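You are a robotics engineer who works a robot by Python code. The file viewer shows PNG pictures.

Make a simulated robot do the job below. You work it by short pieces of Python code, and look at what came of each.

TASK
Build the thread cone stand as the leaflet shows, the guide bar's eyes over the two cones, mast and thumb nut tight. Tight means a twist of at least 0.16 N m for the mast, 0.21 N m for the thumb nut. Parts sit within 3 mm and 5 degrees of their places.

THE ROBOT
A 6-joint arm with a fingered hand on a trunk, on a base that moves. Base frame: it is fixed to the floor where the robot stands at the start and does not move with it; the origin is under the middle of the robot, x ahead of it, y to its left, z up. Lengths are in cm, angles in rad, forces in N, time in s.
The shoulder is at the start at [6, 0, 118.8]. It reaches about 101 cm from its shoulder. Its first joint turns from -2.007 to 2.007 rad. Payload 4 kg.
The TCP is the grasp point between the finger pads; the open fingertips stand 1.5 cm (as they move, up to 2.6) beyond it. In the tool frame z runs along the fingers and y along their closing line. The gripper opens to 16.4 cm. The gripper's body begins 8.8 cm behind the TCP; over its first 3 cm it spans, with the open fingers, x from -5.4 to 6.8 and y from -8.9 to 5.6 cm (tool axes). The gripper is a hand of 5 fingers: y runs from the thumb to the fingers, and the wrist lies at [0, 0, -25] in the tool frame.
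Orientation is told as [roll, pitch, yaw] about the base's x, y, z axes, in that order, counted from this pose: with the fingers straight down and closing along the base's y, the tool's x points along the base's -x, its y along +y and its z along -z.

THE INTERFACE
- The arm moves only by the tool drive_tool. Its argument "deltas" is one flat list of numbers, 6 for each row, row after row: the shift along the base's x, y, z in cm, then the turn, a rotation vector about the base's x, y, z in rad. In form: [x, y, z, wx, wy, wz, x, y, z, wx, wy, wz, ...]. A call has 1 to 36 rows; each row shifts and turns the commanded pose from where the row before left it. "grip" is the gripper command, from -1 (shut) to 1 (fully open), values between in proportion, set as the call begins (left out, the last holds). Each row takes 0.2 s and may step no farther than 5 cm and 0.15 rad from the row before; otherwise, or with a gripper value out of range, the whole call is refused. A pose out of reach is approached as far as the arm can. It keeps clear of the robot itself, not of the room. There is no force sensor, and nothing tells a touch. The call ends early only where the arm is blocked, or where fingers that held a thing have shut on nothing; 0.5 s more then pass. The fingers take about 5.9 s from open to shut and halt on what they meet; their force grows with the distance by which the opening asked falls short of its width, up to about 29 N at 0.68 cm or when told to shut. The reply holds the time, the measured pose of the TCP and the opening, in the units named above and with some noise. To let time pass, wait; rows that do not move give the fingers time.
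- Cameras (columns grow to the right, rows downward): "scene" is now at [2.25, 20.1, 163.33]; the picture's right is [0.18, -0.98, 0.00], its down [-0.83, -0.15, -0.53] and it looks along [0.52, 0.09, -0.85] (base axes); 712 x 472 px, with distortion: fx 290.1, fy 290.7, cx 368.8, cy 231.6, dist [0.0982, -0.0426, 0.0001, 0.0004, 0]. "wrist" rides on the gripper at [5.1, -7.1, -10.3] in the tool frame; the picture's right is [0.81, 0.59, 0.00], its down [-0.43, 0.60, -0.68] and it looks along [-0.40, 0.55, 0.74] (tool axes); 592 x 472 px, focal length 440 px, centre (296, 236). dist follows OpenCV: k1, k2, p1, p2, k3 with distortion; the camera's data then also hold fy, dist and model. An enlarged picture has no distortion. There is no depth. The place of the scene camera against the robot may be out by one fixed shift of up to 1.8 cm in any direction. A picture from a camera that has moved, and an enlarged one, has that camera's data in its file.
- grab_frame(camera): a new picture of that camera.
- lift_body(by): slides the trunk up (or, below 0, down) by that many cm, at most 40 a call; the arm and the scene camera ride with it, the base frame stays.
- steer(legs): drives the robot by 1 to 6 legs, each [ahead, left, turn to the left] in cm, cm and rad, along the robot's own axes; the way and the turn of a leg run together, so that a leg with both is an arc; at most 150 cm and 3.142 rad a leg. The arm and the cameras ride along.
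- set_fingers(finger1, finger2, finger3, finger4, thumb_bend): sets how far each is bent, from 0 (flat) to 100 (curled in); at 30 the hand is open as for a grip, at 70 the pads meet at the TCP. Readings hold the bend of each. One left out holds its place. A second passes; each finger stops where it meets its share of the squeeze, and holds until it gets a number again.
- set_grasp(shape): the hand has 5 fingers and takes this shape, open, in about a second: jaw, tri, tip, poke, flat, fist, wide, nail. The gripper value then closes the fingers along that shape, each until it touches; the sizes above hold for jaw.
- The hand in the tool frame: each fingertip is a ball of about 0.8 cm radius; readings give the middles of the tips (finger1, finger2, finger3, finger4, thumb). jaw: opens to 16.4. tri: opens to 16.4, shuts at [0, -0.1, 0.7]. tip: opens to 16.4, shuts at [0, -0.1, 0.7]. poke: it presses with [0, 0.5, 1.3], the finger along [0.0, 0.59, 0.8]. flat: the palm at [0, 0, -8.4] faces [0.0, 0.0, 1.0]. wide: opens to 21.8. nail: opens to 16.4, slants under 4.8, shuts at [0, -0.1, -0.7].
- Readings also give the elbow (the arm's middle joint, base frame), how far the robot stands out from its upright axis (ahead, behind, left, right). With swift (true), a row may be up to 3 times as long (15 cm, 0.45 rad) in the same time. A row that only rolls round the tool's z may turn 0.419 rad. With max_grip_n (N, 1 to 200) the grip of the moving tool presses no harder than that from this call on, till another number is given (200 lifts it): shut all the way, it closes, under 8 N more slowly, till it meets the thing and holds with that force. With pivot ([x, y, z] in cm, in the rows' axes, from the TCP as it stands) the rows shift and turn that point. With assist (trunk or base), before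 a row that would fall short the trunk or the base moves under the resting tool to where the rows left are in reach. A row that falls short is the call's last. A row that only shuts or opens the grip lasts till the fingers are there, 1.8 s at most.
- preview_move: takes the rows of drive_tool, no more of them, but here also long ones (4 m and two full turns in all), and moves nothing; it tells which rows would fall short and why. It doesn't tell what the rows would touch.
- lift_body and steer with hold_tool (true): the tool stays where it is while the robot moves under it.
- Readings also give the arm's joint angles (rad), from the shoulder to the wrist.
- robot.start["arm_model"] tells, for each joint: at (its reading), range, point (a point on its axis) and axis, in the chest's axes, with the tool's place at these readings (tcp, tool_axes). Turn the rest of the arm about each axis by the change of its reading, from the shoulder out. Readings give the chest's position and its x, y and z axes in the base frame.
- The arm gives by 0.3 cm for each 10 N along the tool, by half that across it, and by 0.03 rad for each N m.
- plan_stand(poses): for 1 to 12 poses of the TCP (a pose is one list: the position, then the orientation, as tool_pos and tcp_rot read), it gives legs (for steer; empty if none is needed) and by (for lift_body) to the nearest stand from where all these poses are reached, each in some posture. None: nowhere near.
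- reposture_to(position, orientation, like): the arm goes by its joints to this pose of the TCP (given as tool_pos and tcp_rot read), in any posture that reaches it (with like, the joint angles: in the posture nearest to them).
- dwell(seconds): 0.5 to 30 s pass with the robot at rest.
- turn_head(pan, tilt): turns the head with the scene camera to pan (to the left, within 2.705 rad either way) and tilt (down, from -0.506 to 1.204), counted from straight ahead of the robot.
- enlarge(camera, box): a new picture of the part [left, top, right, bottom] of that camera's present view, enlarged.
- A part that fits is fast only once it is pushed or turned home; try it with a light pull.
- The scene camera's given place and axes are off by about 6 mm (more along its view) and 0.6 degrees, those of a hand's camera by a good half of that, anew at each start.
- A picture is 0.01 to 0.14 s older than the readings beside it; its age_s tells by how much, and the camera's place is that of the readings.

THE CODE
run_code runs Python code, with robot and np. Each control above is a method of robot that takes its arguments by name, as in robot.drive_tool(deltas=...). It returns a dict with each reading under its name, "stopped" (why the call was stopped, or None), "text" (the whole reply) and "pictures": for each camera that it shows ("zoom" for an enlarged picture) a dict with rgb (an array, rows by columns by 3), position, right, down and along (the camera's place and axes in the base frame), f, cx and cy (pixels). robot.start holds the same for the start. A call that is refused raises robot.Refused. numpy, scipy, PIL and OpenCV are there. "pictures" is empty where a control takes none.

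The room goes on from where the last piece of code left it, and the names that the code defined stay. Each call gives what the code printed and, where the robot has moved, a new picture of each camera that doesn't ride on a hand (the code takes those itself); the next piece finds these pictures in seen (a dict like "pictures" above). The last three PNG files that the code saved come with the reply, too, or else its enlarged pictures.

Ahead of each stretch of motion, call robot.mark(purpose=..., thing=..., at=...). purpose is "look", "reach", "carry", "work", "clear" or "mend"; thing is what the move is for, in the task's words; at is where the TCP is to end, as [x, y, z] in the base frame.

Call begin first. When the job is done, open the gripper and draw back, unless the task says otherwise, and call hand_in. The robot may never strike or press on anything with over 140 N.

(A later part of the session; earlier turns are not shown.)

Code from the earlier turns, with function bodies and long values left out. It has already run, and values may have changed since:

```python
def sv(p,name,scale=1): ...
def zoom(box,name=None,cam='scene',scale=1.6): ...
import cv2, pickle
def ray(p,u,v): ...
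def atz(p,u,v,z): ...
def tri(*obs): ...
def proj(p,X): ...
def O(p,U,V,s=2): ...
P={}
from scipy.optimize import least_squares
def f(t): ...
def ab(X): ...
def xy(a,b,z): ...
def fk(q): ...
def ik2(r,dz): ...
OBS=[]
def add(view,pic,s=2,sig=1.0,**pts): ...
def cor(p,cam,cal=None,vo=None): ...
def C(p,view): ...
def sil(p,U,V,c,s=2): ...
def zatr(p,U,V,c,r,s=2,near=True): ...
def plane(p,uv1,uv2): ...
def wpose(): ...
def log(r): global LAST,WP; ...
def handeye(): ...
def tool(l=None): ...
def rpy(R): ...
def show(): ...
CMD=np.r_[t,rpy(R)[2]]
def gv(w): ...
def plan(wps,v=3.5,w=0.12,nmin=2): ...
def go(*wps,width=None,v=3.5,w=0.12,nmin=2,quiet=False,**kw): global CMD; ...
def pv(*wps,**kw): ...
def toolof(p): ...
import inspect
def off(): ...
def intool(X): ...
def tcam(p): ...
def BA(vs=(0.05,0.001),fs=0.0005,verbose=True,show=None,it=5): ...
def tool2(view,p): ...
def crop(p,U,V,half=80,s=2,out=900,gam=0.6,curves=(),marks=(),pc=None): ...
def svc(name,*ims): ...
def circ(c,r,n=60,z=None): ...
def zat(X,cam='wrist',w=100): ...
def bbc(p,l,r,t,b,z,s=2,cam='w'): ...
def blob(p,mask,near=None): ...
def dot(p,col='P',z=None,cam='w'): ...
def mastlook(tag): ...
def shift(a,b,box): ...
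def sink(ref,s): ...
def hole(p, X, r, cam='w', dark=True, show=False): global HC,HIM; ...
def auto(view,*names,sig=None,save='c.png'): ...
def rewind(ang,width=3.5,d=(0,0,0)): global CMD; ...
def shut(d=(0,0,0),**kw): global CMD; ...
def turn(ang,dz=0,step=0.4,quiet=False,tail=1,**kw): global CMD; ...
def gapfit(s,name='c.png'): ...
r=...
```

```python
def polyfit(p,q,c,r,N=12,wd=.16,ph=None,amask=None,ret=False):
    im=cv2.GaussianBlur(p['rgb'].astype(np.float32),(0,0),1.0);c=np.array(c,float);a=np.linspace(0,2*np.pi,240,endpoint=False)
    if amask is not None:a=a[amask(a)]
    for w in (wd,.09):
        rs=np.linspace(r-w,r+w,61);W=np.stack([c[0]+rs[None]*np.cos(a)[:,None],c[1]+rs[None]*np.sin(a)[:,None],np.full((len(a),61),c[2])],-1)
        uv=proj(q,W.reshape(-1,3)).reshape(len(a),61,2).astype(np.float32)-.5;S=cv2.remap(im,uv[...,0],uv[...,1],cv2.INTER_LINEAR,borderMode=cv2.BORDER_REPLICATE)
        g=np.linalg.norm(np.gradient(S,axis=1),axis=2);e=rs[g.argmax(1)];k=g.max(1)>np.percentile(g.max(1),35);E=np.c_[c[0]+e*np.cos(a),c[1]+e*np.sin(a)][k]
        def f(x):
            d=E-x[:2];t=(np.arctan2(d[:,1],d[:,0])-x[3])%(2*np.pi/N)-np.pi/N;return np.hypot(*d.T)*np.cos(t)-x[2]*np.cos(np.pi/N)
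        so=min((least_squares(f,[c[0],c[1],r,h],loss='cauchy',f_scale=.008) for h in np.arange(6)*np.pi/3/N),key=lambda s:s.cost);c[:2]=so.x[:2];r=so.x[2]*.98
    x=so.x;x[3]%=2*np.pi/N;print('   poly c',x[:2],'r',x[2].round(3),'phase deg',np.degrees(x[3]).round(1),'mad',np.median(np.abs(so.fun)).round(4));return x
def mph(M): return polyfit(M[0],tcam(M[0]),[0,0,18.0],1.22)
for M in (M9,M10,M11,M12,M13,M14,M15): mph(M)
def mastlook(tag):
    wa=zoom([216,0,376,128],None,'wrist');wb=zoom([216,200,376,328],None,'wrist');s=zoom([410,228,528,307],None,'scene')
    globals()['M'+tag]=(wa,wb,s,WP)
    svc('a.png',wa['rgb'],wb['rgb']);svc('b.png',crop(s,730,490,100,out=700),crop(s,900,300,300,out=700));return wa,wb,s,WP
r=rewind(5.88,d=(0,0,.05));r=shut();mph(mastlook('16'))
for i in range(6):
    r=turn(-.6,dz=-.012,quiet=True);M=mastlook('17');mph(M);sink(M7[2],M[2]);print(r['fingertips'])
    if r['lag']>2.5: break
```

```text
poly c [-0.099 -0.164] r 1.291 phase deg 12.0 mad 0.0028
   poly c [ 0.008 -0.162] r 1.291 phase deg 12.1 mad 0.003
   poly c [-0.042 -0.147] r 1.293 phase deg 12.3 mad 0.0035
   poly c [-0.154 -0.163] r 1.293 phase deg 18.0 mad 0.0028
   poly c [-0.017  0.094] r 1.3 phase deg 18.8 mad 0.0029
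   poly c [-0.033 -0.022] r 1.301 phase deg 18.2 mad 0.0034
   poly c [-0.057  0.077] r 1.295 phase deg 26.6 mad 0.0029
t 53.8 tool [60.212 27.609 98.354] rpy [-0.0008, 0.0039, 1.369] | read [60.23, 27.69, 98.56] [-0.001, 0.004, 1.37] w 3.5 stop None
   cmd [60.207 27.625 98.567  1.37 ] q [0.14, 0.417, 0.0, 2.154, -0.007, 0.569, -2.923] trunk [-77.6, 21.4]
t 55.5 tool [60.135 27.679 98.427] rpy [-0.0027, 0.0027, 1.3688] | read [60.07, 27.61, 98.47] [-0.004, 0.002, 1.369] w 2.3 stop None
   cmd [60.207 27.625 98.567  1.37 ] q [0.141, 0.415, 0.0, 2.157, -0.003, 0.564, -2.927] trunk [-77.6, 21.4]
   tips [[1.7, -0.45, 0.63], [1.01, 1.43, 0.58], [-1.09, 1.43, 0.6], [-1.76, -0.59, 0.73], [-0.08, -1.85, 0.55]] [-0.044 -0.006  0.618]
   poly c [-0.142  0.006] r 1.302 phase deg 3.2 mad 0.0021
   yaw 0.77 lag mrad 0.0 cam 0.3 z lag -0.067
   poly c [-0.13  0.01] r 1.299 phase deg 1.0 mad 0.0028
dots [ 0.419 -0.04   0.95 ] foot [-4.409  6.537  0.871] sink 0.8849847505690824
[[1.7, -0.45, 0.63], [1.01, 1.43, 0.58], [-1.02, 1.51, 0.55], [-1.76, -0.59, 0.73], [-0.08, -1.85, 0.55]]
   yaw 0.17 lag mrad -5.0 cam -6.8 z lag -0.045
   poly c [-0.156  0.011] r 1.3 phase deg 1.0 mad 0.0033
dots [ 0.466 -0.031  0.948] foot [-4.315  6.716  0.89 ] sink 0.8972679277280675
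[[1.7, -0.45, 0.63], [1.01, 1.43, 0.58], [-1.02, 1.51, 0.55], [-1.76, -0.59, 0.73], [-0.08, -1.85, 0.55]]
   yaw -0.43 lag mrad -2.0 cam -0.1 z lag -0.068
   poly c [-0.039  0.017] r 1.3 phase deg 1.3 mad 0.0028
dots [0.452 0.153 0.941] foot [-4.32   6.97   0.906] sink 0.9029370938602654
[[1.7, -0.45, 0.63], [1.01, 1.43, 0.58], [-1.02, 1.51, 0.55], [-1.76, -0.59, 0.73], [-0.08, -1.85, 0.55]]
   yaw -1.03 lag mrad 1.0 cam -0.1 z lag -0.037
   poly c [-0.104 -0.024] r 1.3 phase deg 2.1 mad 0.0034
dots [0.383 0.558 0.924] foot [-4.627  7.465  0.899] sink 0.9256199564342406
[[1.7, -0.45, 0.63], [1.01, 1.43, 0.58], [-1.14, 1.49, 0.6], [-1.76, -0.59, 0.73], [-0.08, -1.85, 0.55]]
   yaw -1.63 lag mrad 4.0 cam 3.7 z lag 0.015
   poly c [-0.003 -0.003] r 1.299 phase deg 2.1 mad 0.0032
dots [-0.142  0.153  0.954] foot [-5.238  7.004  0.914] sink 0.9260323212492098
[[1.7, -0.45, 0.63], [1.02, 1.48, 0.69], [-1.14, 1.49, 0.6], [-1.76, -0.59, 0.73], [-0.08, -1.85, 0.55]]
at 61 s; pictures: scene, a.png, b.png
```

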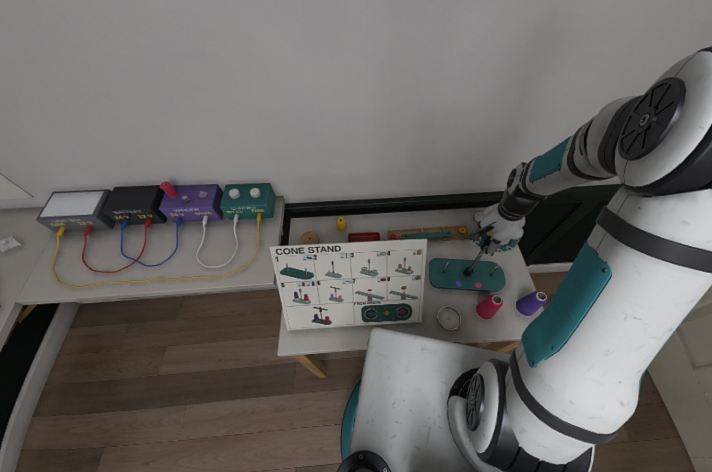

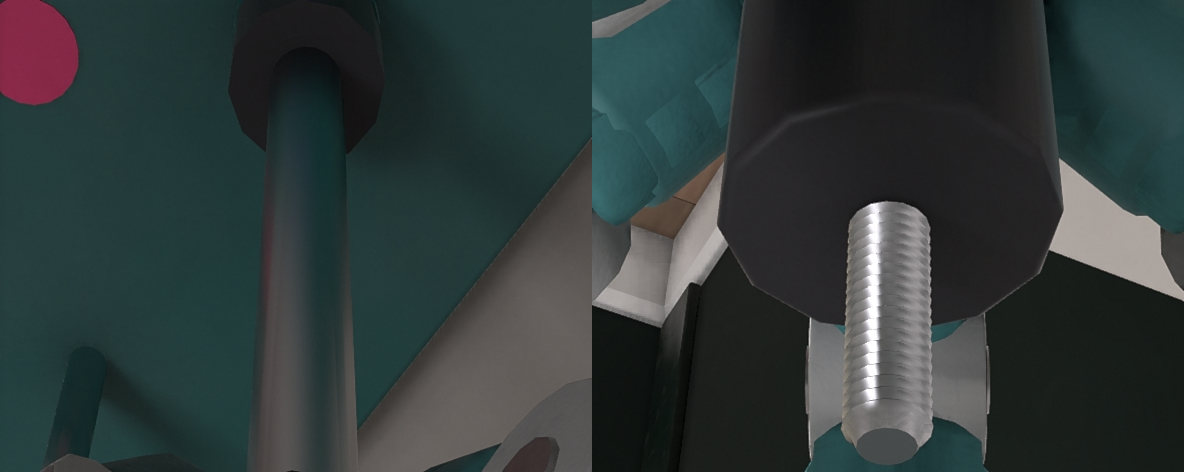

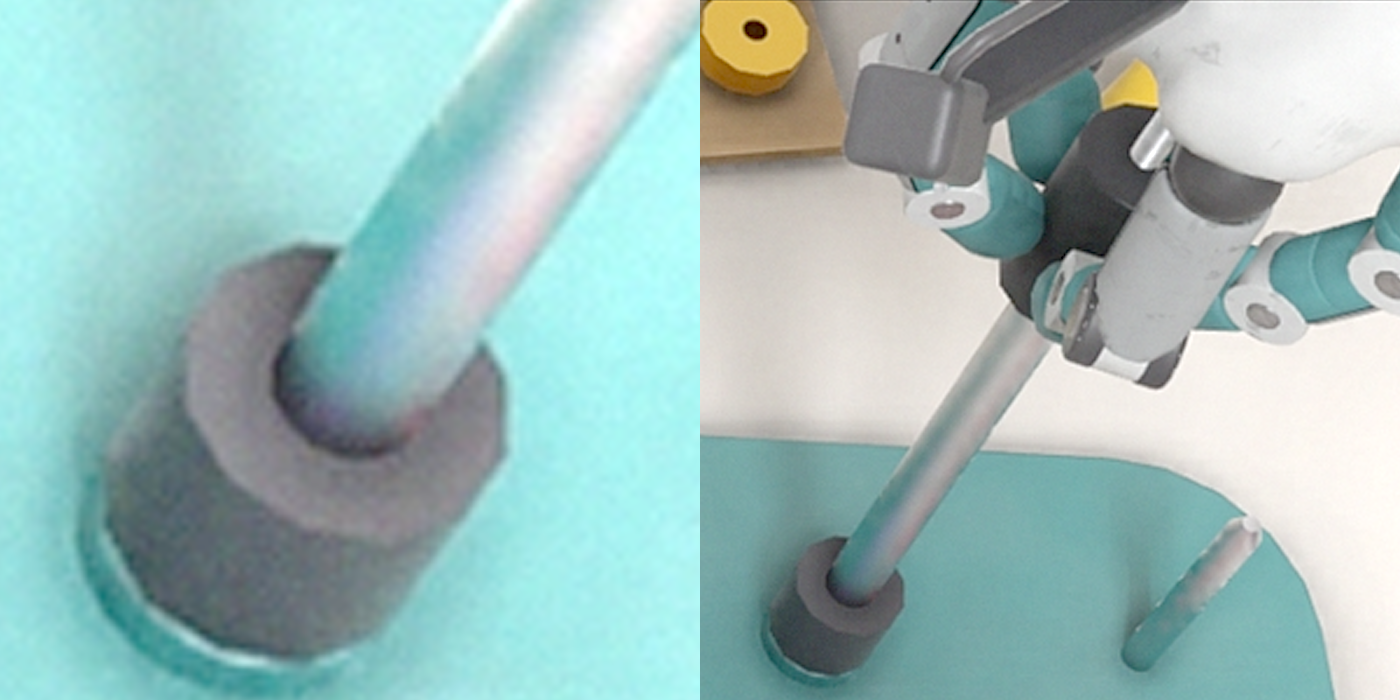

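```python
ph0=mph(M17)[3];auto('w17','dotR','barR',save=None)
def dph(a,b): return np.degrees((a-b+np.pi/12)%(np.pi/6)-np.pi/12)
def basepose(s):
    a=dot(s,'P',cam='s')[0];b=dot(s,'R',cam='s')[0];d=a-b;print('   base dots',(a+b)[:2]/2,'ang',np.degrees(np.arctan2(d[1],d[0])).round(2))
basepose(M7[2]);basepose(M17[2])
for i in range(7):
    r=turn(-.4,dz=-.008,quiet=True);M=mastlook('18');x=mph(M);sink(M7[2],M[2]);basepose(M[2]);print(r['fingertips'])
    d=dph(x[3],ph0);ph0=x[3]
    if abs(d)>2 or r['lag']>8 or shift(M7[2],M[2],(270,310,440,365))[2]<.85: break
```

```text
poly c [-0.003 -0.003] r 1.299 phase deg 2.1 mad 0.0032
   fit [57.349 23.289 77.339] d [ 0.024 -0.234  0.   ] r 0.902 mad 0.0027 n 61
   fit [73.655 36.573 78.09 ] d [ 0.006 -0.162  0.   ] r 0.401 mad 0.0037 n 72
   base dots [56.514 26.558] ang 105.52
   base dots [56.525 26.556] ang 105.47
   yaw -2.03 lag mrad 6.0 cam 6.3 z lag -0.041
   poly c [-0.021  0.041] r 1.297 phase deg 2.1 mad 0.0031
dots [-0.046  0.768  0.947] foot [-5.258  7.682  0.906] sink 0.9388212753313885
   base dots [56.513 26.559] ang 105.53
[[1.7, -0.45, 0.63], [1.02, 1.48, 0.69], [-1.14, 1.49, 0.6], [-1.76, -0.59, 0.73], [-0.08, -1.85, 0.55]]
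   yaw -2.43 lag mrad 5.0 cam 5.4 z lag 0.024
   poly c [0.025 0.017] r 1.298 phase deg 1.9 mad 0.0029
dots [-0.062  0.725  0.939] foot [-5.248  7.697  0.902] sink 0.9423257134903917
   base dots [56.506 26.559] ang 105.55
[[1.7, -0.45, 0.63], [1.02, 1.48, 0.69], [-1.14, 1.49, 0.6], [-1.76, -0.59, 0.73], [-0.08, -1.85, 0.55]]
   yaw -2.83 lag mrad 3.0 cam 1.1 z lag -0.027
   poly c [-0.026 -0.024] r 1.297 phase deg 1.9 mad 0.0027
dots [-0.317  0.33   0.935] foot [-5.4    7.345  0.874] sink 0.9399096705282761
   base dots [56.52  26.559] ang 105.39
[[1.7, -0.45, 0.63], [1.02, 1.48, 0.69], [-1.14, 1.49, 0.6], [-1.76, -0.59, 0.73], [-0.08, -1.85, 0.55]]
   yaw -3.23 lag mrad 2.8 cam 2.8 z lag -0.002
   poly c [-0.02  -0.036] r 1.298 phase deg 1.9 mad 0.0032
dots [-0.024  0.578  0.93 ] foot [-5.475  7.57   0.874] sink 0.9605052283670946
   base dots [56.51 26.55] ang 105.52
[[1.79, -0.54, 0.57], [1.02, 1.48, 0.69], [-0.99, 1.4, 0.66], [-1.76, -0.59, 0.73], [-0.08, -1.85, 0.55]]
   yaw -3.63 lag mrad 2.8 cam 1.8 z lag 0.062
   poly c [-0.003 -0.066] r 1.298 phase deg 1.7 mad 0.0035
dots [-0.262  0.286  0.94 ] foot [-5.627  7.641  0.892] sink 0.9875156602687679
   base dots [56.512 26.556] ang 105.46
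[[1.79, -0.54, 0.57], [1.02, 1.48, 0.69], [-0.99, 1.4, 0.66], [-1.76, -0.59, 0.73], [-0.08, -1.85, 0.55]]
   yaw -4.03 lag mrad -0.2 cam -1.3 z lag 0.014
   poly c [-0.037 -0.01 ] r 1.3 phase deg 1.7 mad 0.0034
dots [-0.214  0.08   0.953] foot [-5.568  7.497  0.873] sink 0.9923464953924449
   base dots [56.512 26.555] ang 105.49
[[1.75, -0.54, 0.64], [1.02, 1.48, 0.69], [-0.99, 1.4, 0.66], [-1.76, -0.59, 0.73], [-0.08, -1.85, 0.55]]
   yaw -4.43 lag mrad -4.2 cam -3.3 z lag -0.068
   poly c [-0.036 -0.061] r 1.3 phase deg 1.4 mad 0.0032
dots [-0.2    0.221  0.947] foot [-5.557  7.731  0.871] sink 1.0009227156323943
   base dots [56.516 26.548] ang 105.54
[[1.75, -0.54, 0.64], [1.02, 1.48, 0.69], [-0.99, 1.4, 0.66], [-1.76, -0.59, 0.73], [-0.08, -1.85, 0.55]]
at 66 s; pictures: scene, a.png, b.png
```

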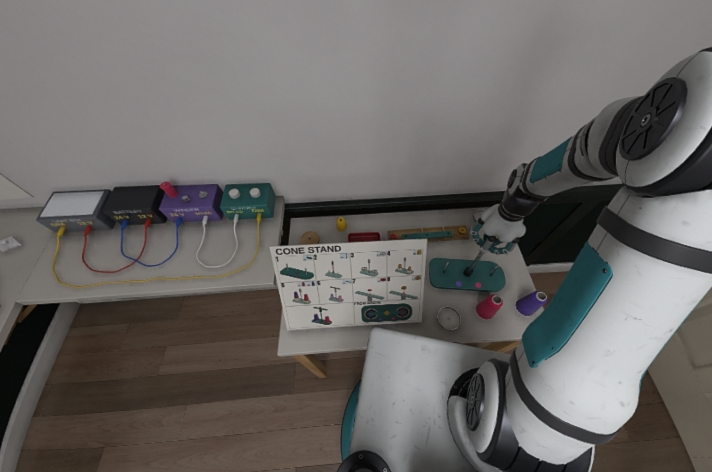

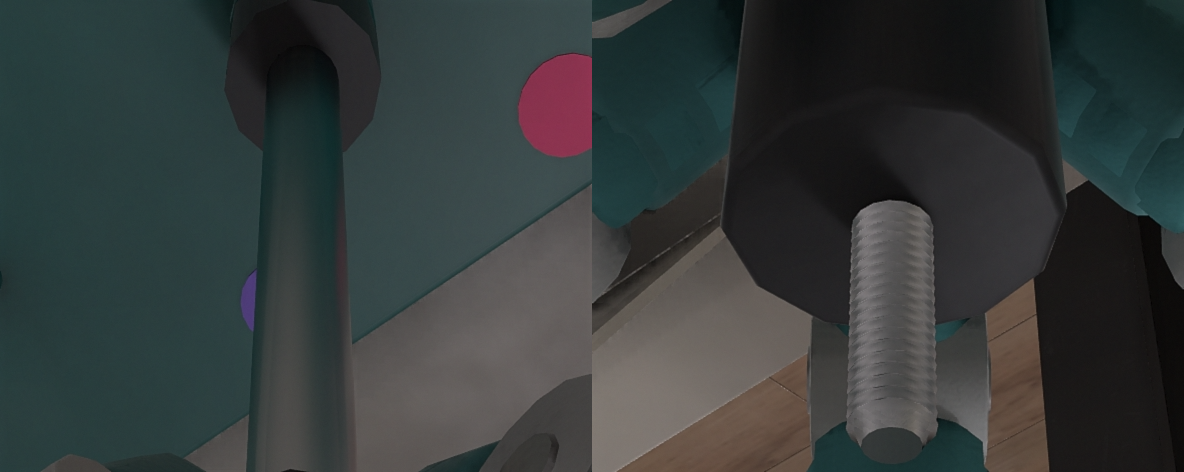

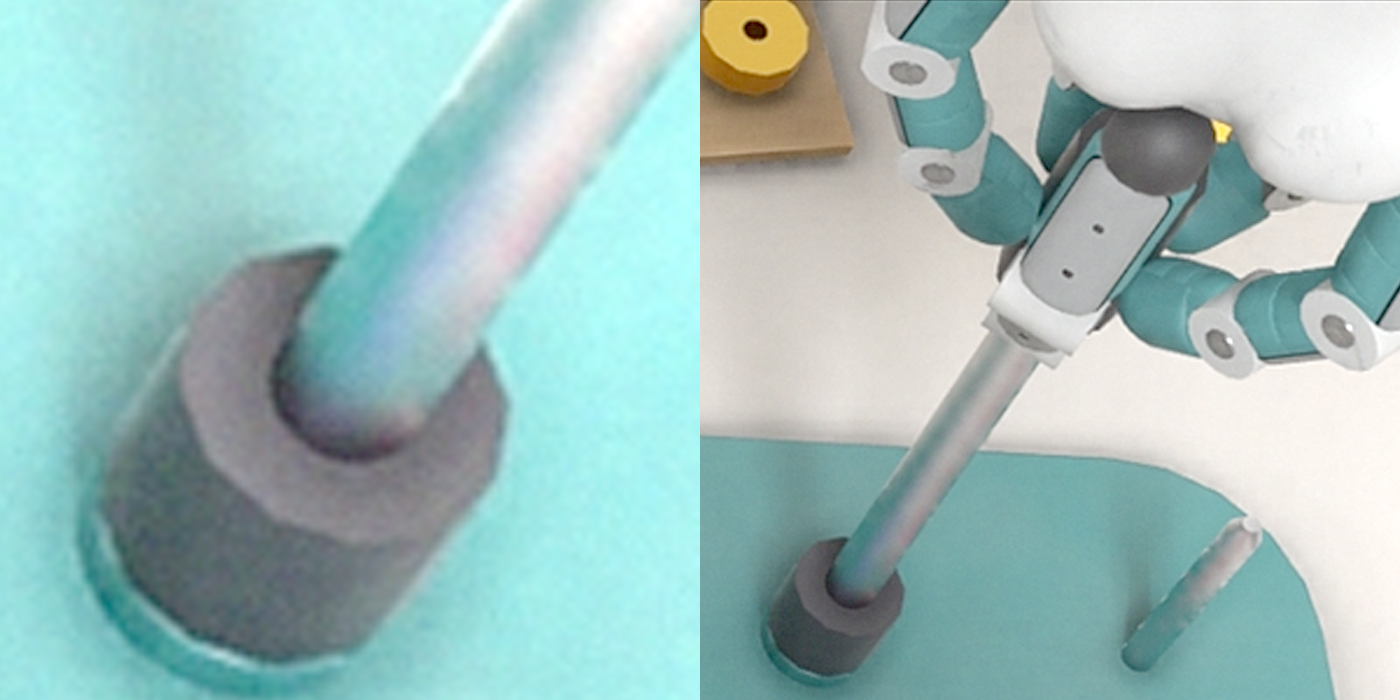

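```python
auto('w18','dotR',save=None)
r=rewind(5.8,d=(0.03,0,.05));r=shut();ph0=mph(mastlook('19'))[3]
for i,a in enumerate([-1.0]+[-.4]*8):
    r=turn(a,dz=a*.02,quiet=True);M=mastlook('20');x=mph(M);sink(M7[2],M[2]);basepose(M[2]);print(r['fingertips'],r['joint angles'])
    d=dph(x[3],ph0);ph0=x[3]
    if abs(d)>(3 if i==0 else 1.5) or r['lag']>8 or shift(M7[2],M[2],(270,310,440,365))[2]<.85: break
```

```text
fit [57.301 23.458 77.339] d [-0.025 -0.065  0.   ] r 0.896 mad 0.003 n 72
t 70.8 tool [60.192 27.711 98.42 ] rpy [0.0019, 0.0028, 1.3682] | read [60.07, 27.6, 98.42] [0.001, 0.003, 1.367] w 3.47 stop None
   cmd [60.237 27.625 98.501  1.37 ] q [0.138, 0.421, 0.0, 2.149, -0.005, 0.574, -2.922] trunk [-77.6, 21.4]
t 72.0 tool [60.281 27.579 98.257] rpy [0.0018, 0.005, 1.3663] | read [60.19, 27.68, 98.38] [0.002, 0.003, 1.368] w 1.94 stop None
   cmd [60.237 27.625 98.501  1.37 ] q [0.14, 0.421, 0.0, 2.15, -0.005, 0.571, -2.922] trunk [-77.6, 21.4]
   tips [[1.79, -0.45, 0.79], [1.07, 1.44, 0.7], [-1.1, 1.49, 0.58], [-1.65, -0.49, 0.7], [-0.01, -1.78, 0.65]] [0.02  0.042 0.684]
   poly c [-0.093 -0.026] r 1.3 phase deg 3.9 mad 0.0033
   yaw 0.37 lag mrad -2.0 cam -0.6 z lag -0.135
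   poly c [-0.15   0.044] r 1.3 phase deg 4.4 mad 0.0033
dots [-0.234  0.282  0.943] foot [-5.731  7.837  0.898] sink 1.0135577915911864
   base dots [56.51  26.554] ang 105.48
[[1.66, -0.52, 0.72], [1.02, 1.48, 0.68], [-1.1, 1.49, 0.58], [-1.66, -0.54, 0.7], [-0.01, -1.78, 0.65]] [0.138, 0.422, 0.0, 2.149, -0.007, 0.572, -1.922]
   yaw -0.03 lag mrad -2.0 cam -3.0 z lag -0.101
   poly c [-0.016  0.061] r 1.299 phase deg 2.7 mad 0.0028
dots [-0.192  0.201  0.947] foot [-5.761  7.883  0.9  ] sink 1.0293684259872231
   base dots [56.516 26.555] ang 105.5
[[1.68, -0.56, 0.72], [1.08, 1.38, 0.69], [-0.99, 1.5, 0.57], [-1.82, -0.55, 0.71], [-0.01, -1.78, 0.65]] [0.138, 0.421, 0.0, 2.152, -0.009, 0.569, -1.52]
at 74 s; pictures: scene, a.png, b.png
```

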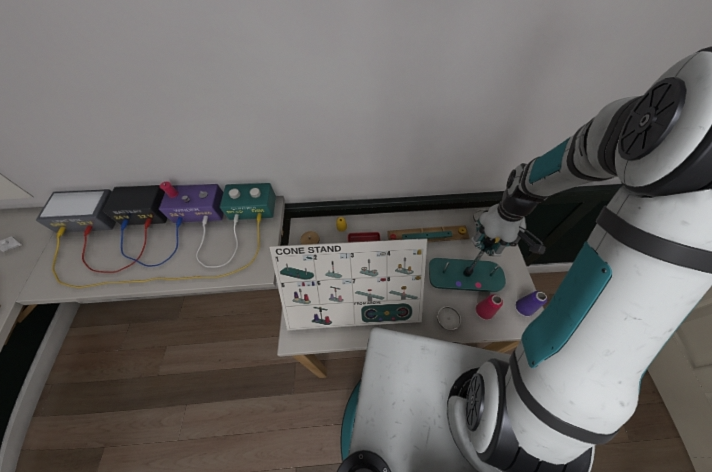

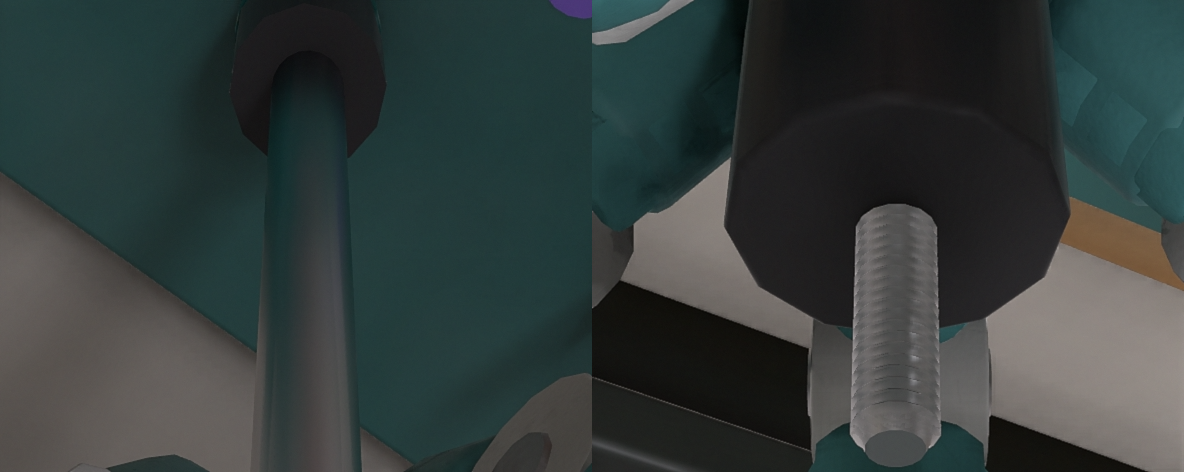

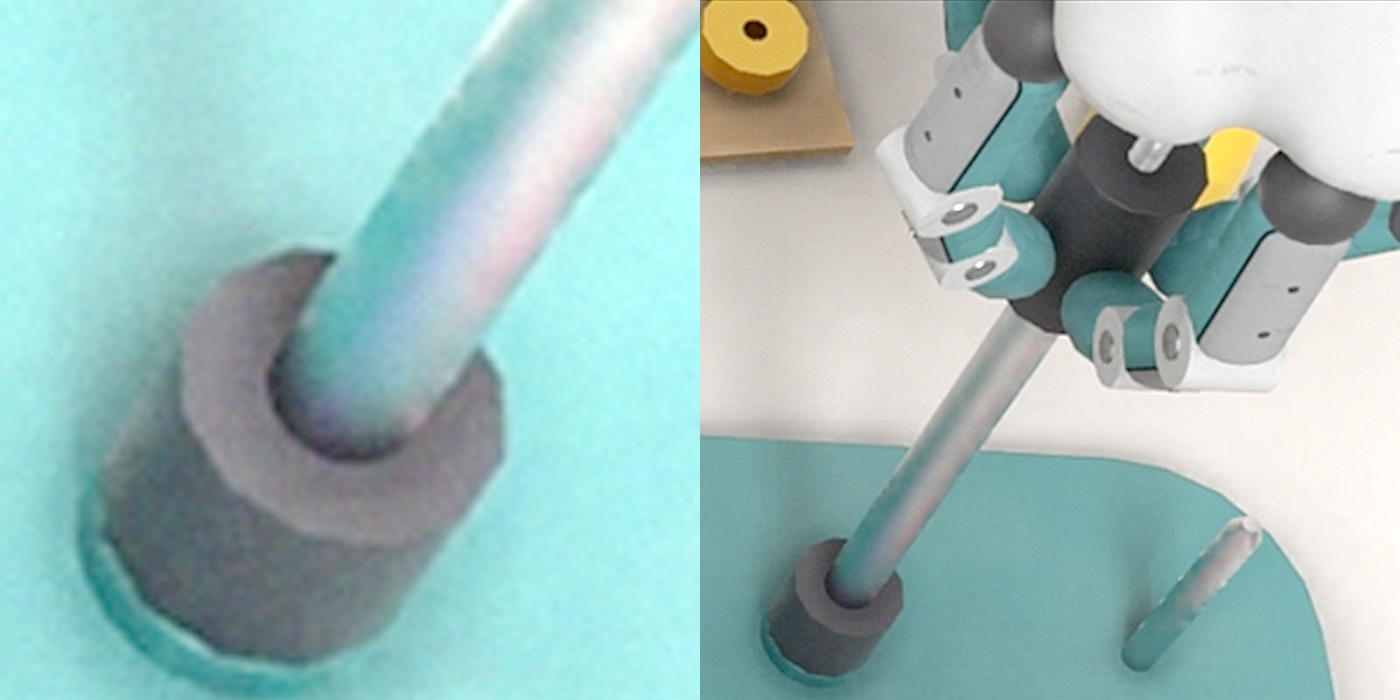

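```python
def dph(a,b): return (np.degrees(a-b)+25)%30-25
def mstep(a):
    global ph0
    r=turn(a,dz=a*.02,quiet=True,step=.2);M=mastlook('21');x=mph(M);sink(M7[2],M[2]);basepose(M[2]);print(r['fingertips'],r['joint angles'])
    d=dph(x[3],ph0);ph0=x[3];print('   SLIP',round(d,1),'of',round(np.degrees(a),1));return d,r,M
for i in range(6):
    d,r,M=mstep(-.3)
    if abs(d)>2.5 or r['lag']>8 or shift(M7[2],M[2],(270,310,440,365))[2]<.85: break
```

```text
yaw -0.33 lag mrad 4.0 cam 4.9 z lag -0.176
   poly c [-0.138  0.036] r 1.3 phase deg 22.4 mad 0.0034
dots [0.148 0.638 0.935] foot [-5.361  8.163  0.884] sink 1.0115903050336386
   base dots [56.508 26.555] ang 105.52
[[1.76, -0.67, 0.66], [1.14, 1.33, 0.72], [-0.94, 1.56, 0.69], [-1.79, -0.4, 0.61], [-0.01, -1.78, 0.65]] [0.141, 0.422, 0.0, 2.15, -0.002, 0.572, -1.234]
   SLIP -10.4 of -17.2
at 75 s; pictures: scene, a.png, b.png
```

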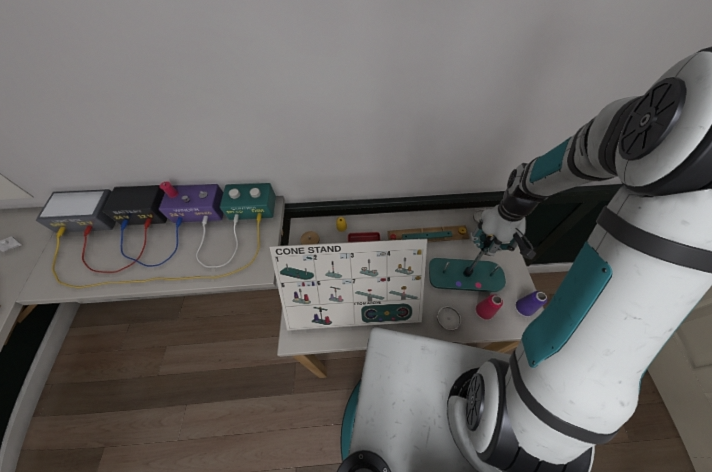

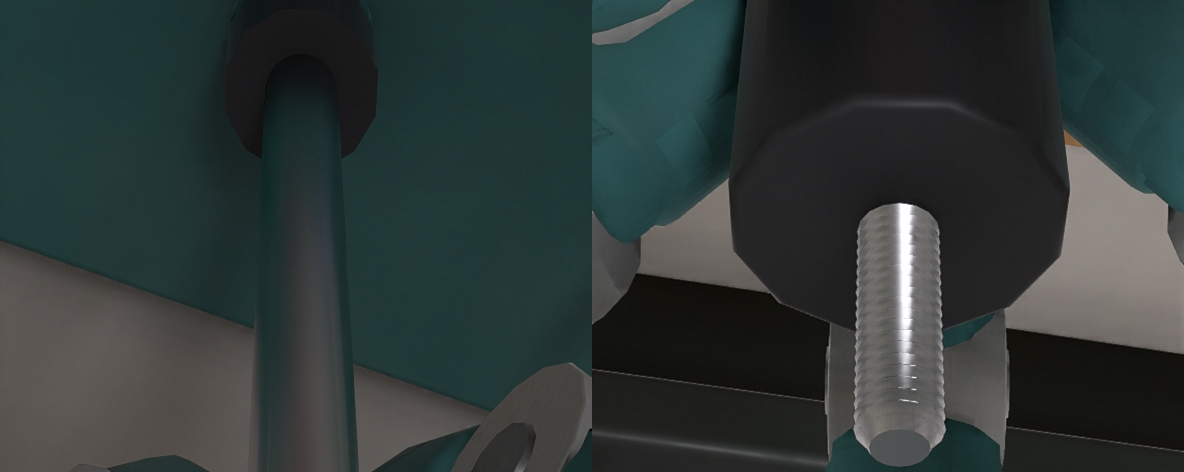

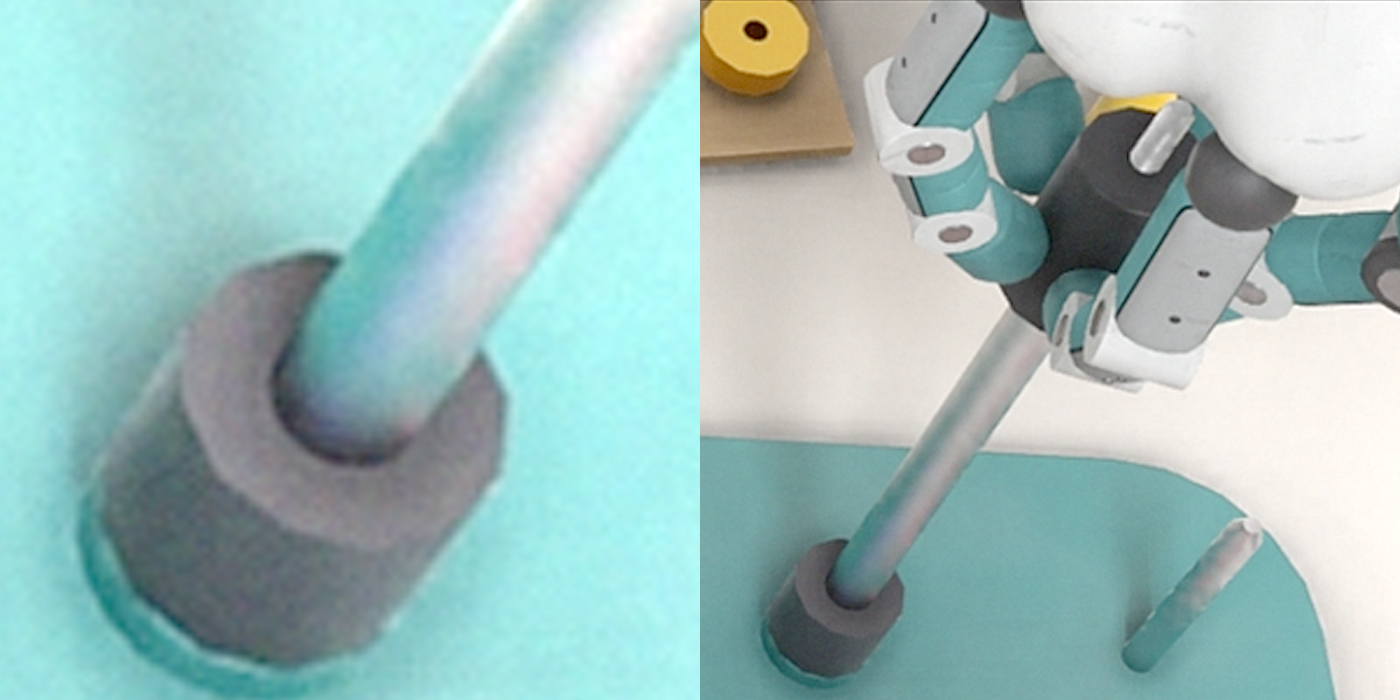

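```python
Mseat=M21
r=turn(-.15,step=.08,grip=-1,max_grip_n=18,tail=2);M=mastlook('22');x=mph(M);basepose(M[2]);print(r['fingertips']);print('slip',dph(x[3],ph0));ph0=x[3]
def f3(M):
    return shift(M19[3],M[3],(262,335,335,440))
print(f3(M20),f3(Mseat),f3(M22));svc('c.png',M19[3]['rgb'],WP['rgb'])
```

```text
t 75.7 tool [60.15  27.602 98.297] rpy [-0.0062, 0.0019, -0.4735] | read [60.2, 27.64, 98.33] [-0.005, 0.004, -0.473] w 1.92 stop None
   cmd [60.237 27.625 98.467 -0.48 ] q [0.141, 0.422, 0.0, 2.149, -0.005, 0.574, -1.084] trunk [-77.6, 21.4]
   yaw -0.48 lag mrad 7.0 cam 6.5 z lag -0.153
   poly c [-0.102  0.15 ] r 1.301 phase deg 21.6 mad 0.0032
   base dots [56.522 26.554] ang 105.42
[[1.75, -0.77, 0.63], [1.14, 1.33, 0.72], [-0.91, 1.53, 0.56], [-1.75, -0.41, 0.62], [-0.01, -1.78, 0.65]]
slip -0.7233070461972311
[ 0.253 -0.315  0.547] [ 3.496 -0.285  0.584] [ 3.26  -0.48   0.613]
at 76 s; pictures: scene, a.png, b.png, c.png
```

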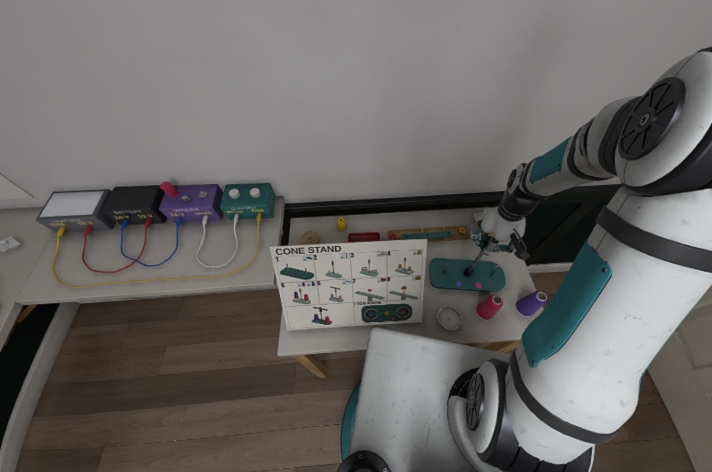

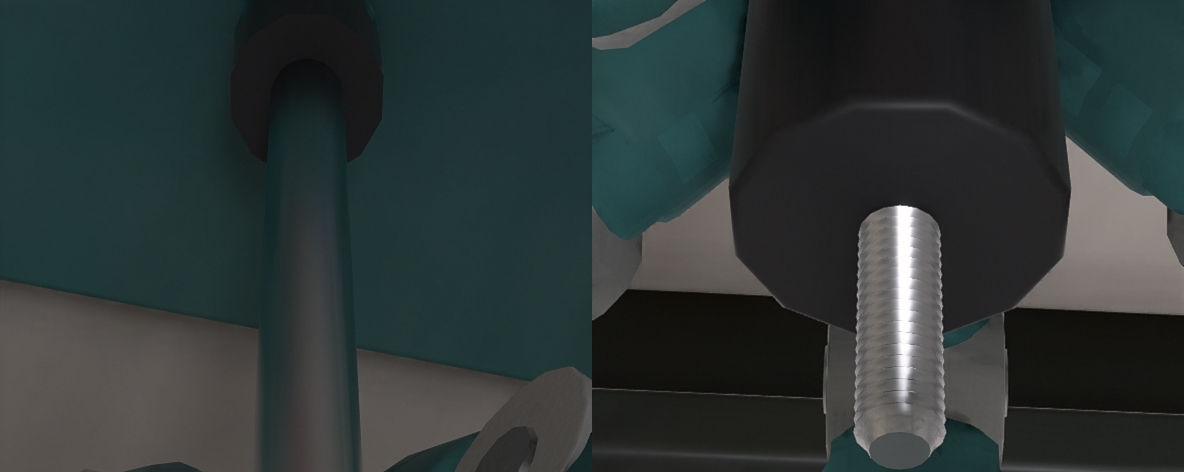

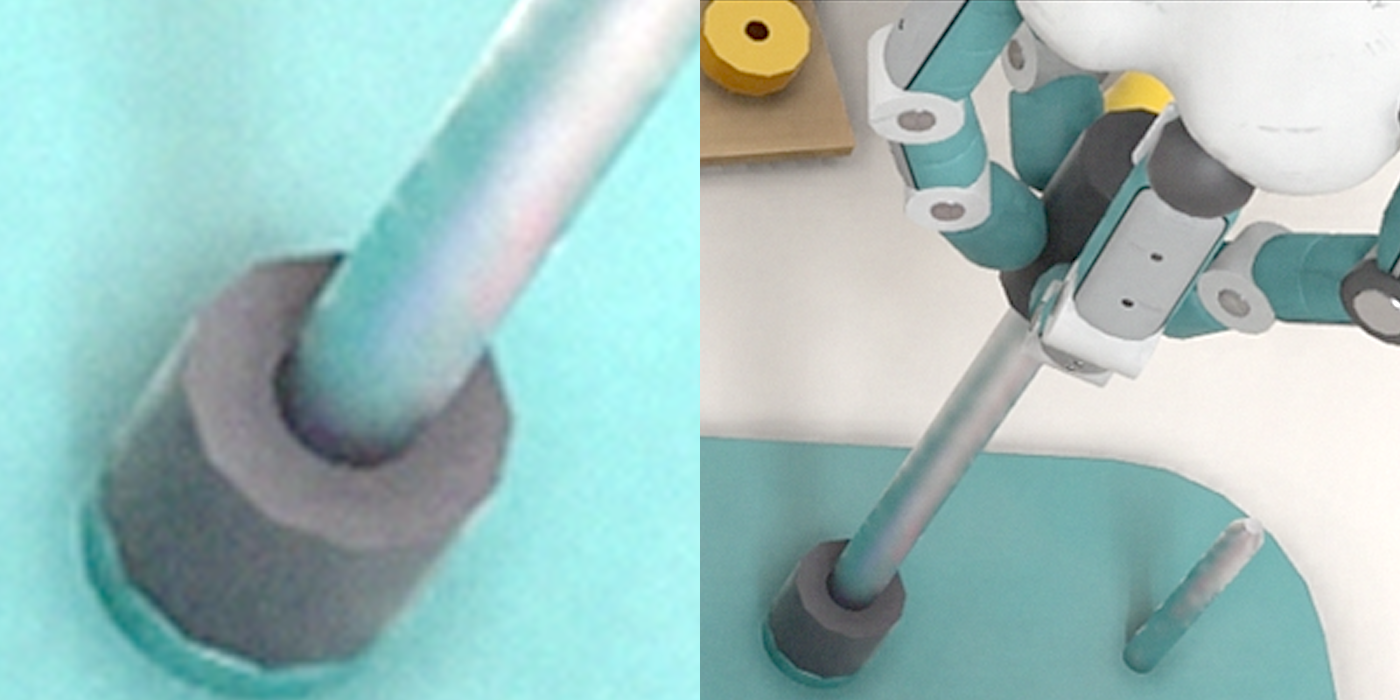

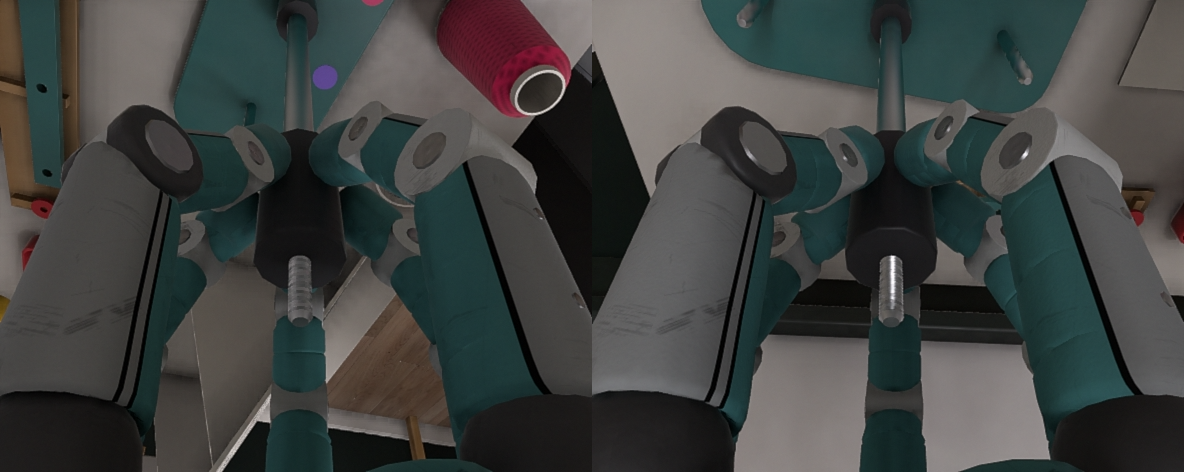

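```python
r=turn(-.12,step=.07,tail=2);M=mastlook('23');x=mph(M);basepose(M[2]);print(r['fingertips']);print('slip',dph(x[3],ph0));ph0=x[3]
print(f3(M23));i=auto('w23','pinL','pinR')
```

```text
t 76.8 tool [60.226 27.55  98.428] rpy [-0.0045, -0.0019, -0.5909] | read [60.21, 27.65, 98.33] [-0.004, 0.0, -0.59] w 1.93 stop None
   cmd [60.237 27.625 98.467 -0.6  ] q [0.141, 0.424, 0.0, 2.149, -0.005, 0.569, -0.965] trunk [-77.6, 21.4]
   yaw -0.6 lag mrad 10.0 cam 9.1 z lag -0.087
   poly c [-0.023  0.1  ] r 1.301 phase deg 22.8 mad 0.0033
   base dots [56.513 26.558] ang 105.5
[[1.73, -0.57, 0.61], [1.1, 1.37, 0.69], [-0.91, 1.47, 0.6], [-1.74, -0.59, 0.59], [-0.01, -1.78, 0.65]]
slip 1.2107327332161617
[ 1.836 -0.769  0.626]
   fit [58.22  35.099 84.753] d [ 0.065 -0.076  0.   ] r 0.202 mad 0.0016 n 72
   fit [62.467 20.017 84.754] d [ 0.134 -0.142  0.   ] r 0.205 mad 0.0032 n 72
at 77 s; pictures: scene, a.png, b.png, c.png
```

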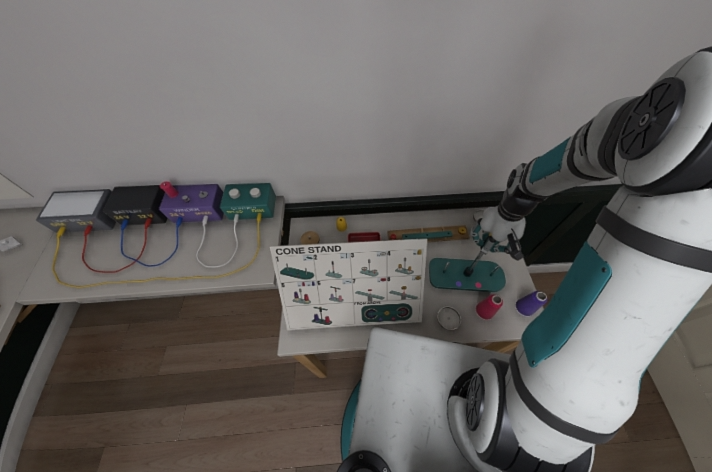

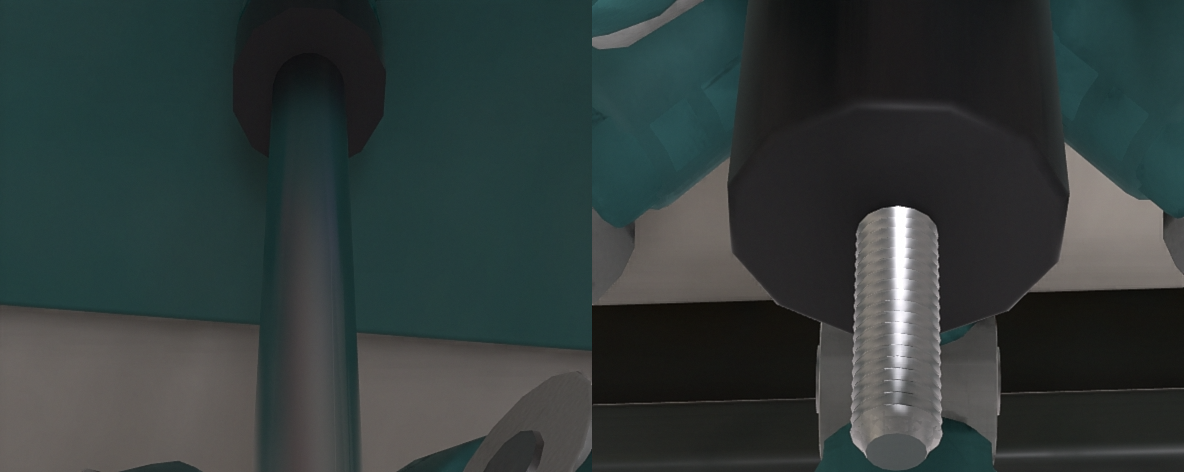

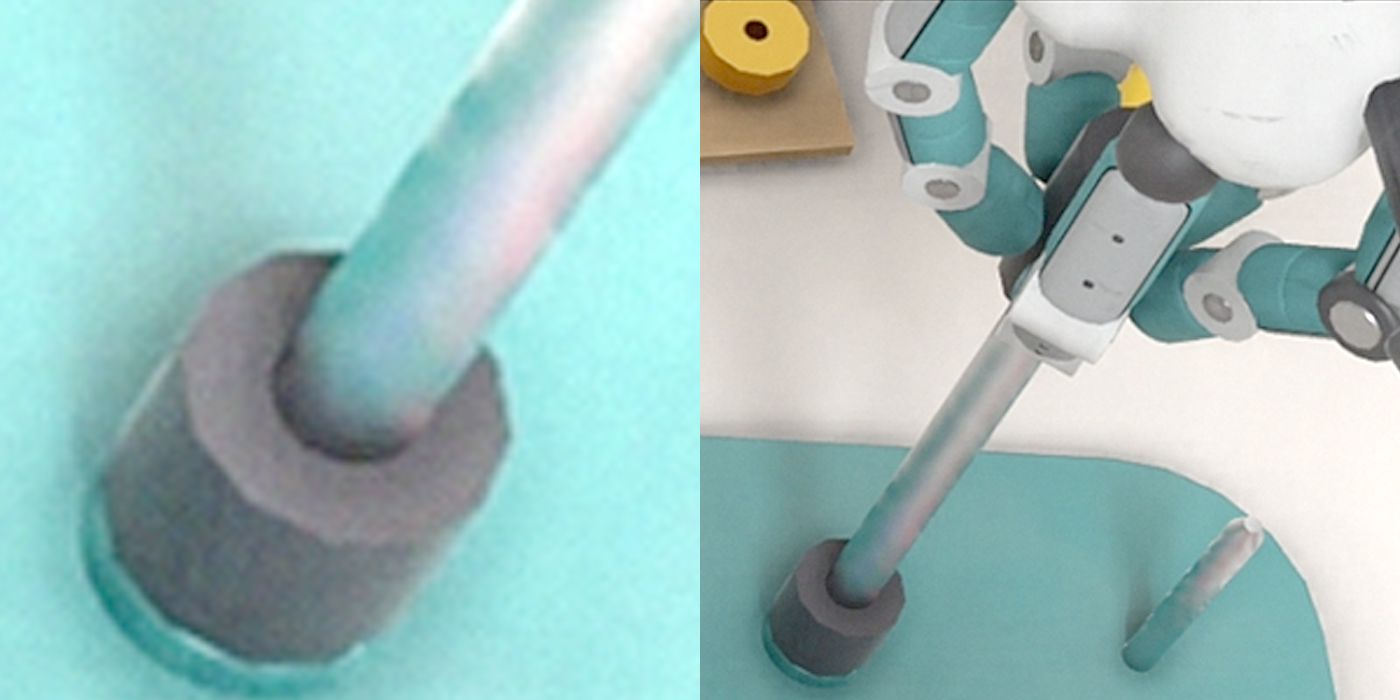

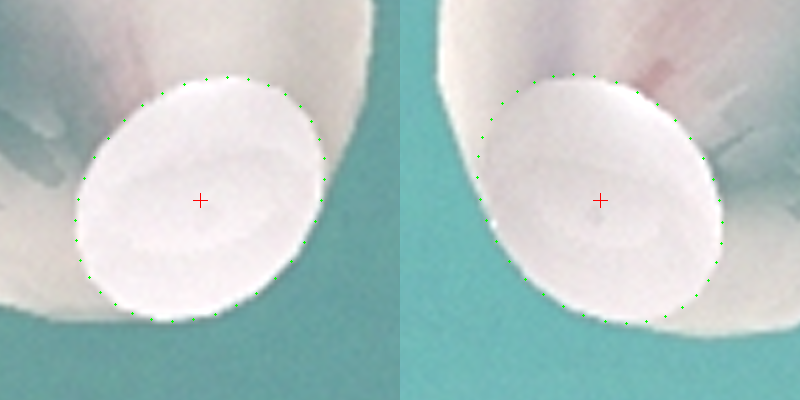

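```python
robot.mark(purpose='clear',thing='mast',at=[60.2,27.6,98.4])
r=robot.drive_tool(deltas=[0]*6,grip=gv(3.6));log(r);show()
M=mastlook('24');x=mph(M);print('slip',dph(x[3],ph0),f3(M));i=auto('w24','pinL','pinR')
def truyaw(view):
    o=[k for k in OBS if k['view']==view];X=[atz(tcam(k['p']),k['u'],k['v'],98.4-84.75) for k in o];d=X[0]-X[1];return np.arctan2(d[1],d[0])
print('spring back mrad',(truyaw('w24')-truyaw('w23'))*1e3)
```

```text
t 78.1 tool [60.166 27.583 98.441] rpy [-0.0037, -0.0014, -0.5979] | read [60.04, 27.51, 98.45] [-0.002, -0.002, -0.6] w 3.74 stop None
   cmd [60.237 27.625 98.467 -0.6  ] q [0.141, 0.419, 0.0, 2.15, -0.005, 0.572, -0.956] trunk [-77.6, 21.4]
   poly c [0.026 0.113] r 1.294 phase deg 22.6 mad 0.0033
slip -0.22047692287087628 [0.348 9.672 0.588]
   fit [58.129 35.142 84.753] d [-0.026 -0.033  0.   ] r 0.201 mad 0.0015 n 72
   fit [62.365 20.144 84.754] d [ 0.032 -0.015  0.   ] r 0.203 mad 0.0029 n 72
spring back mrad -8.000059864138432
at 78 s; pictures: scene, a.png, b.png, c.png
```

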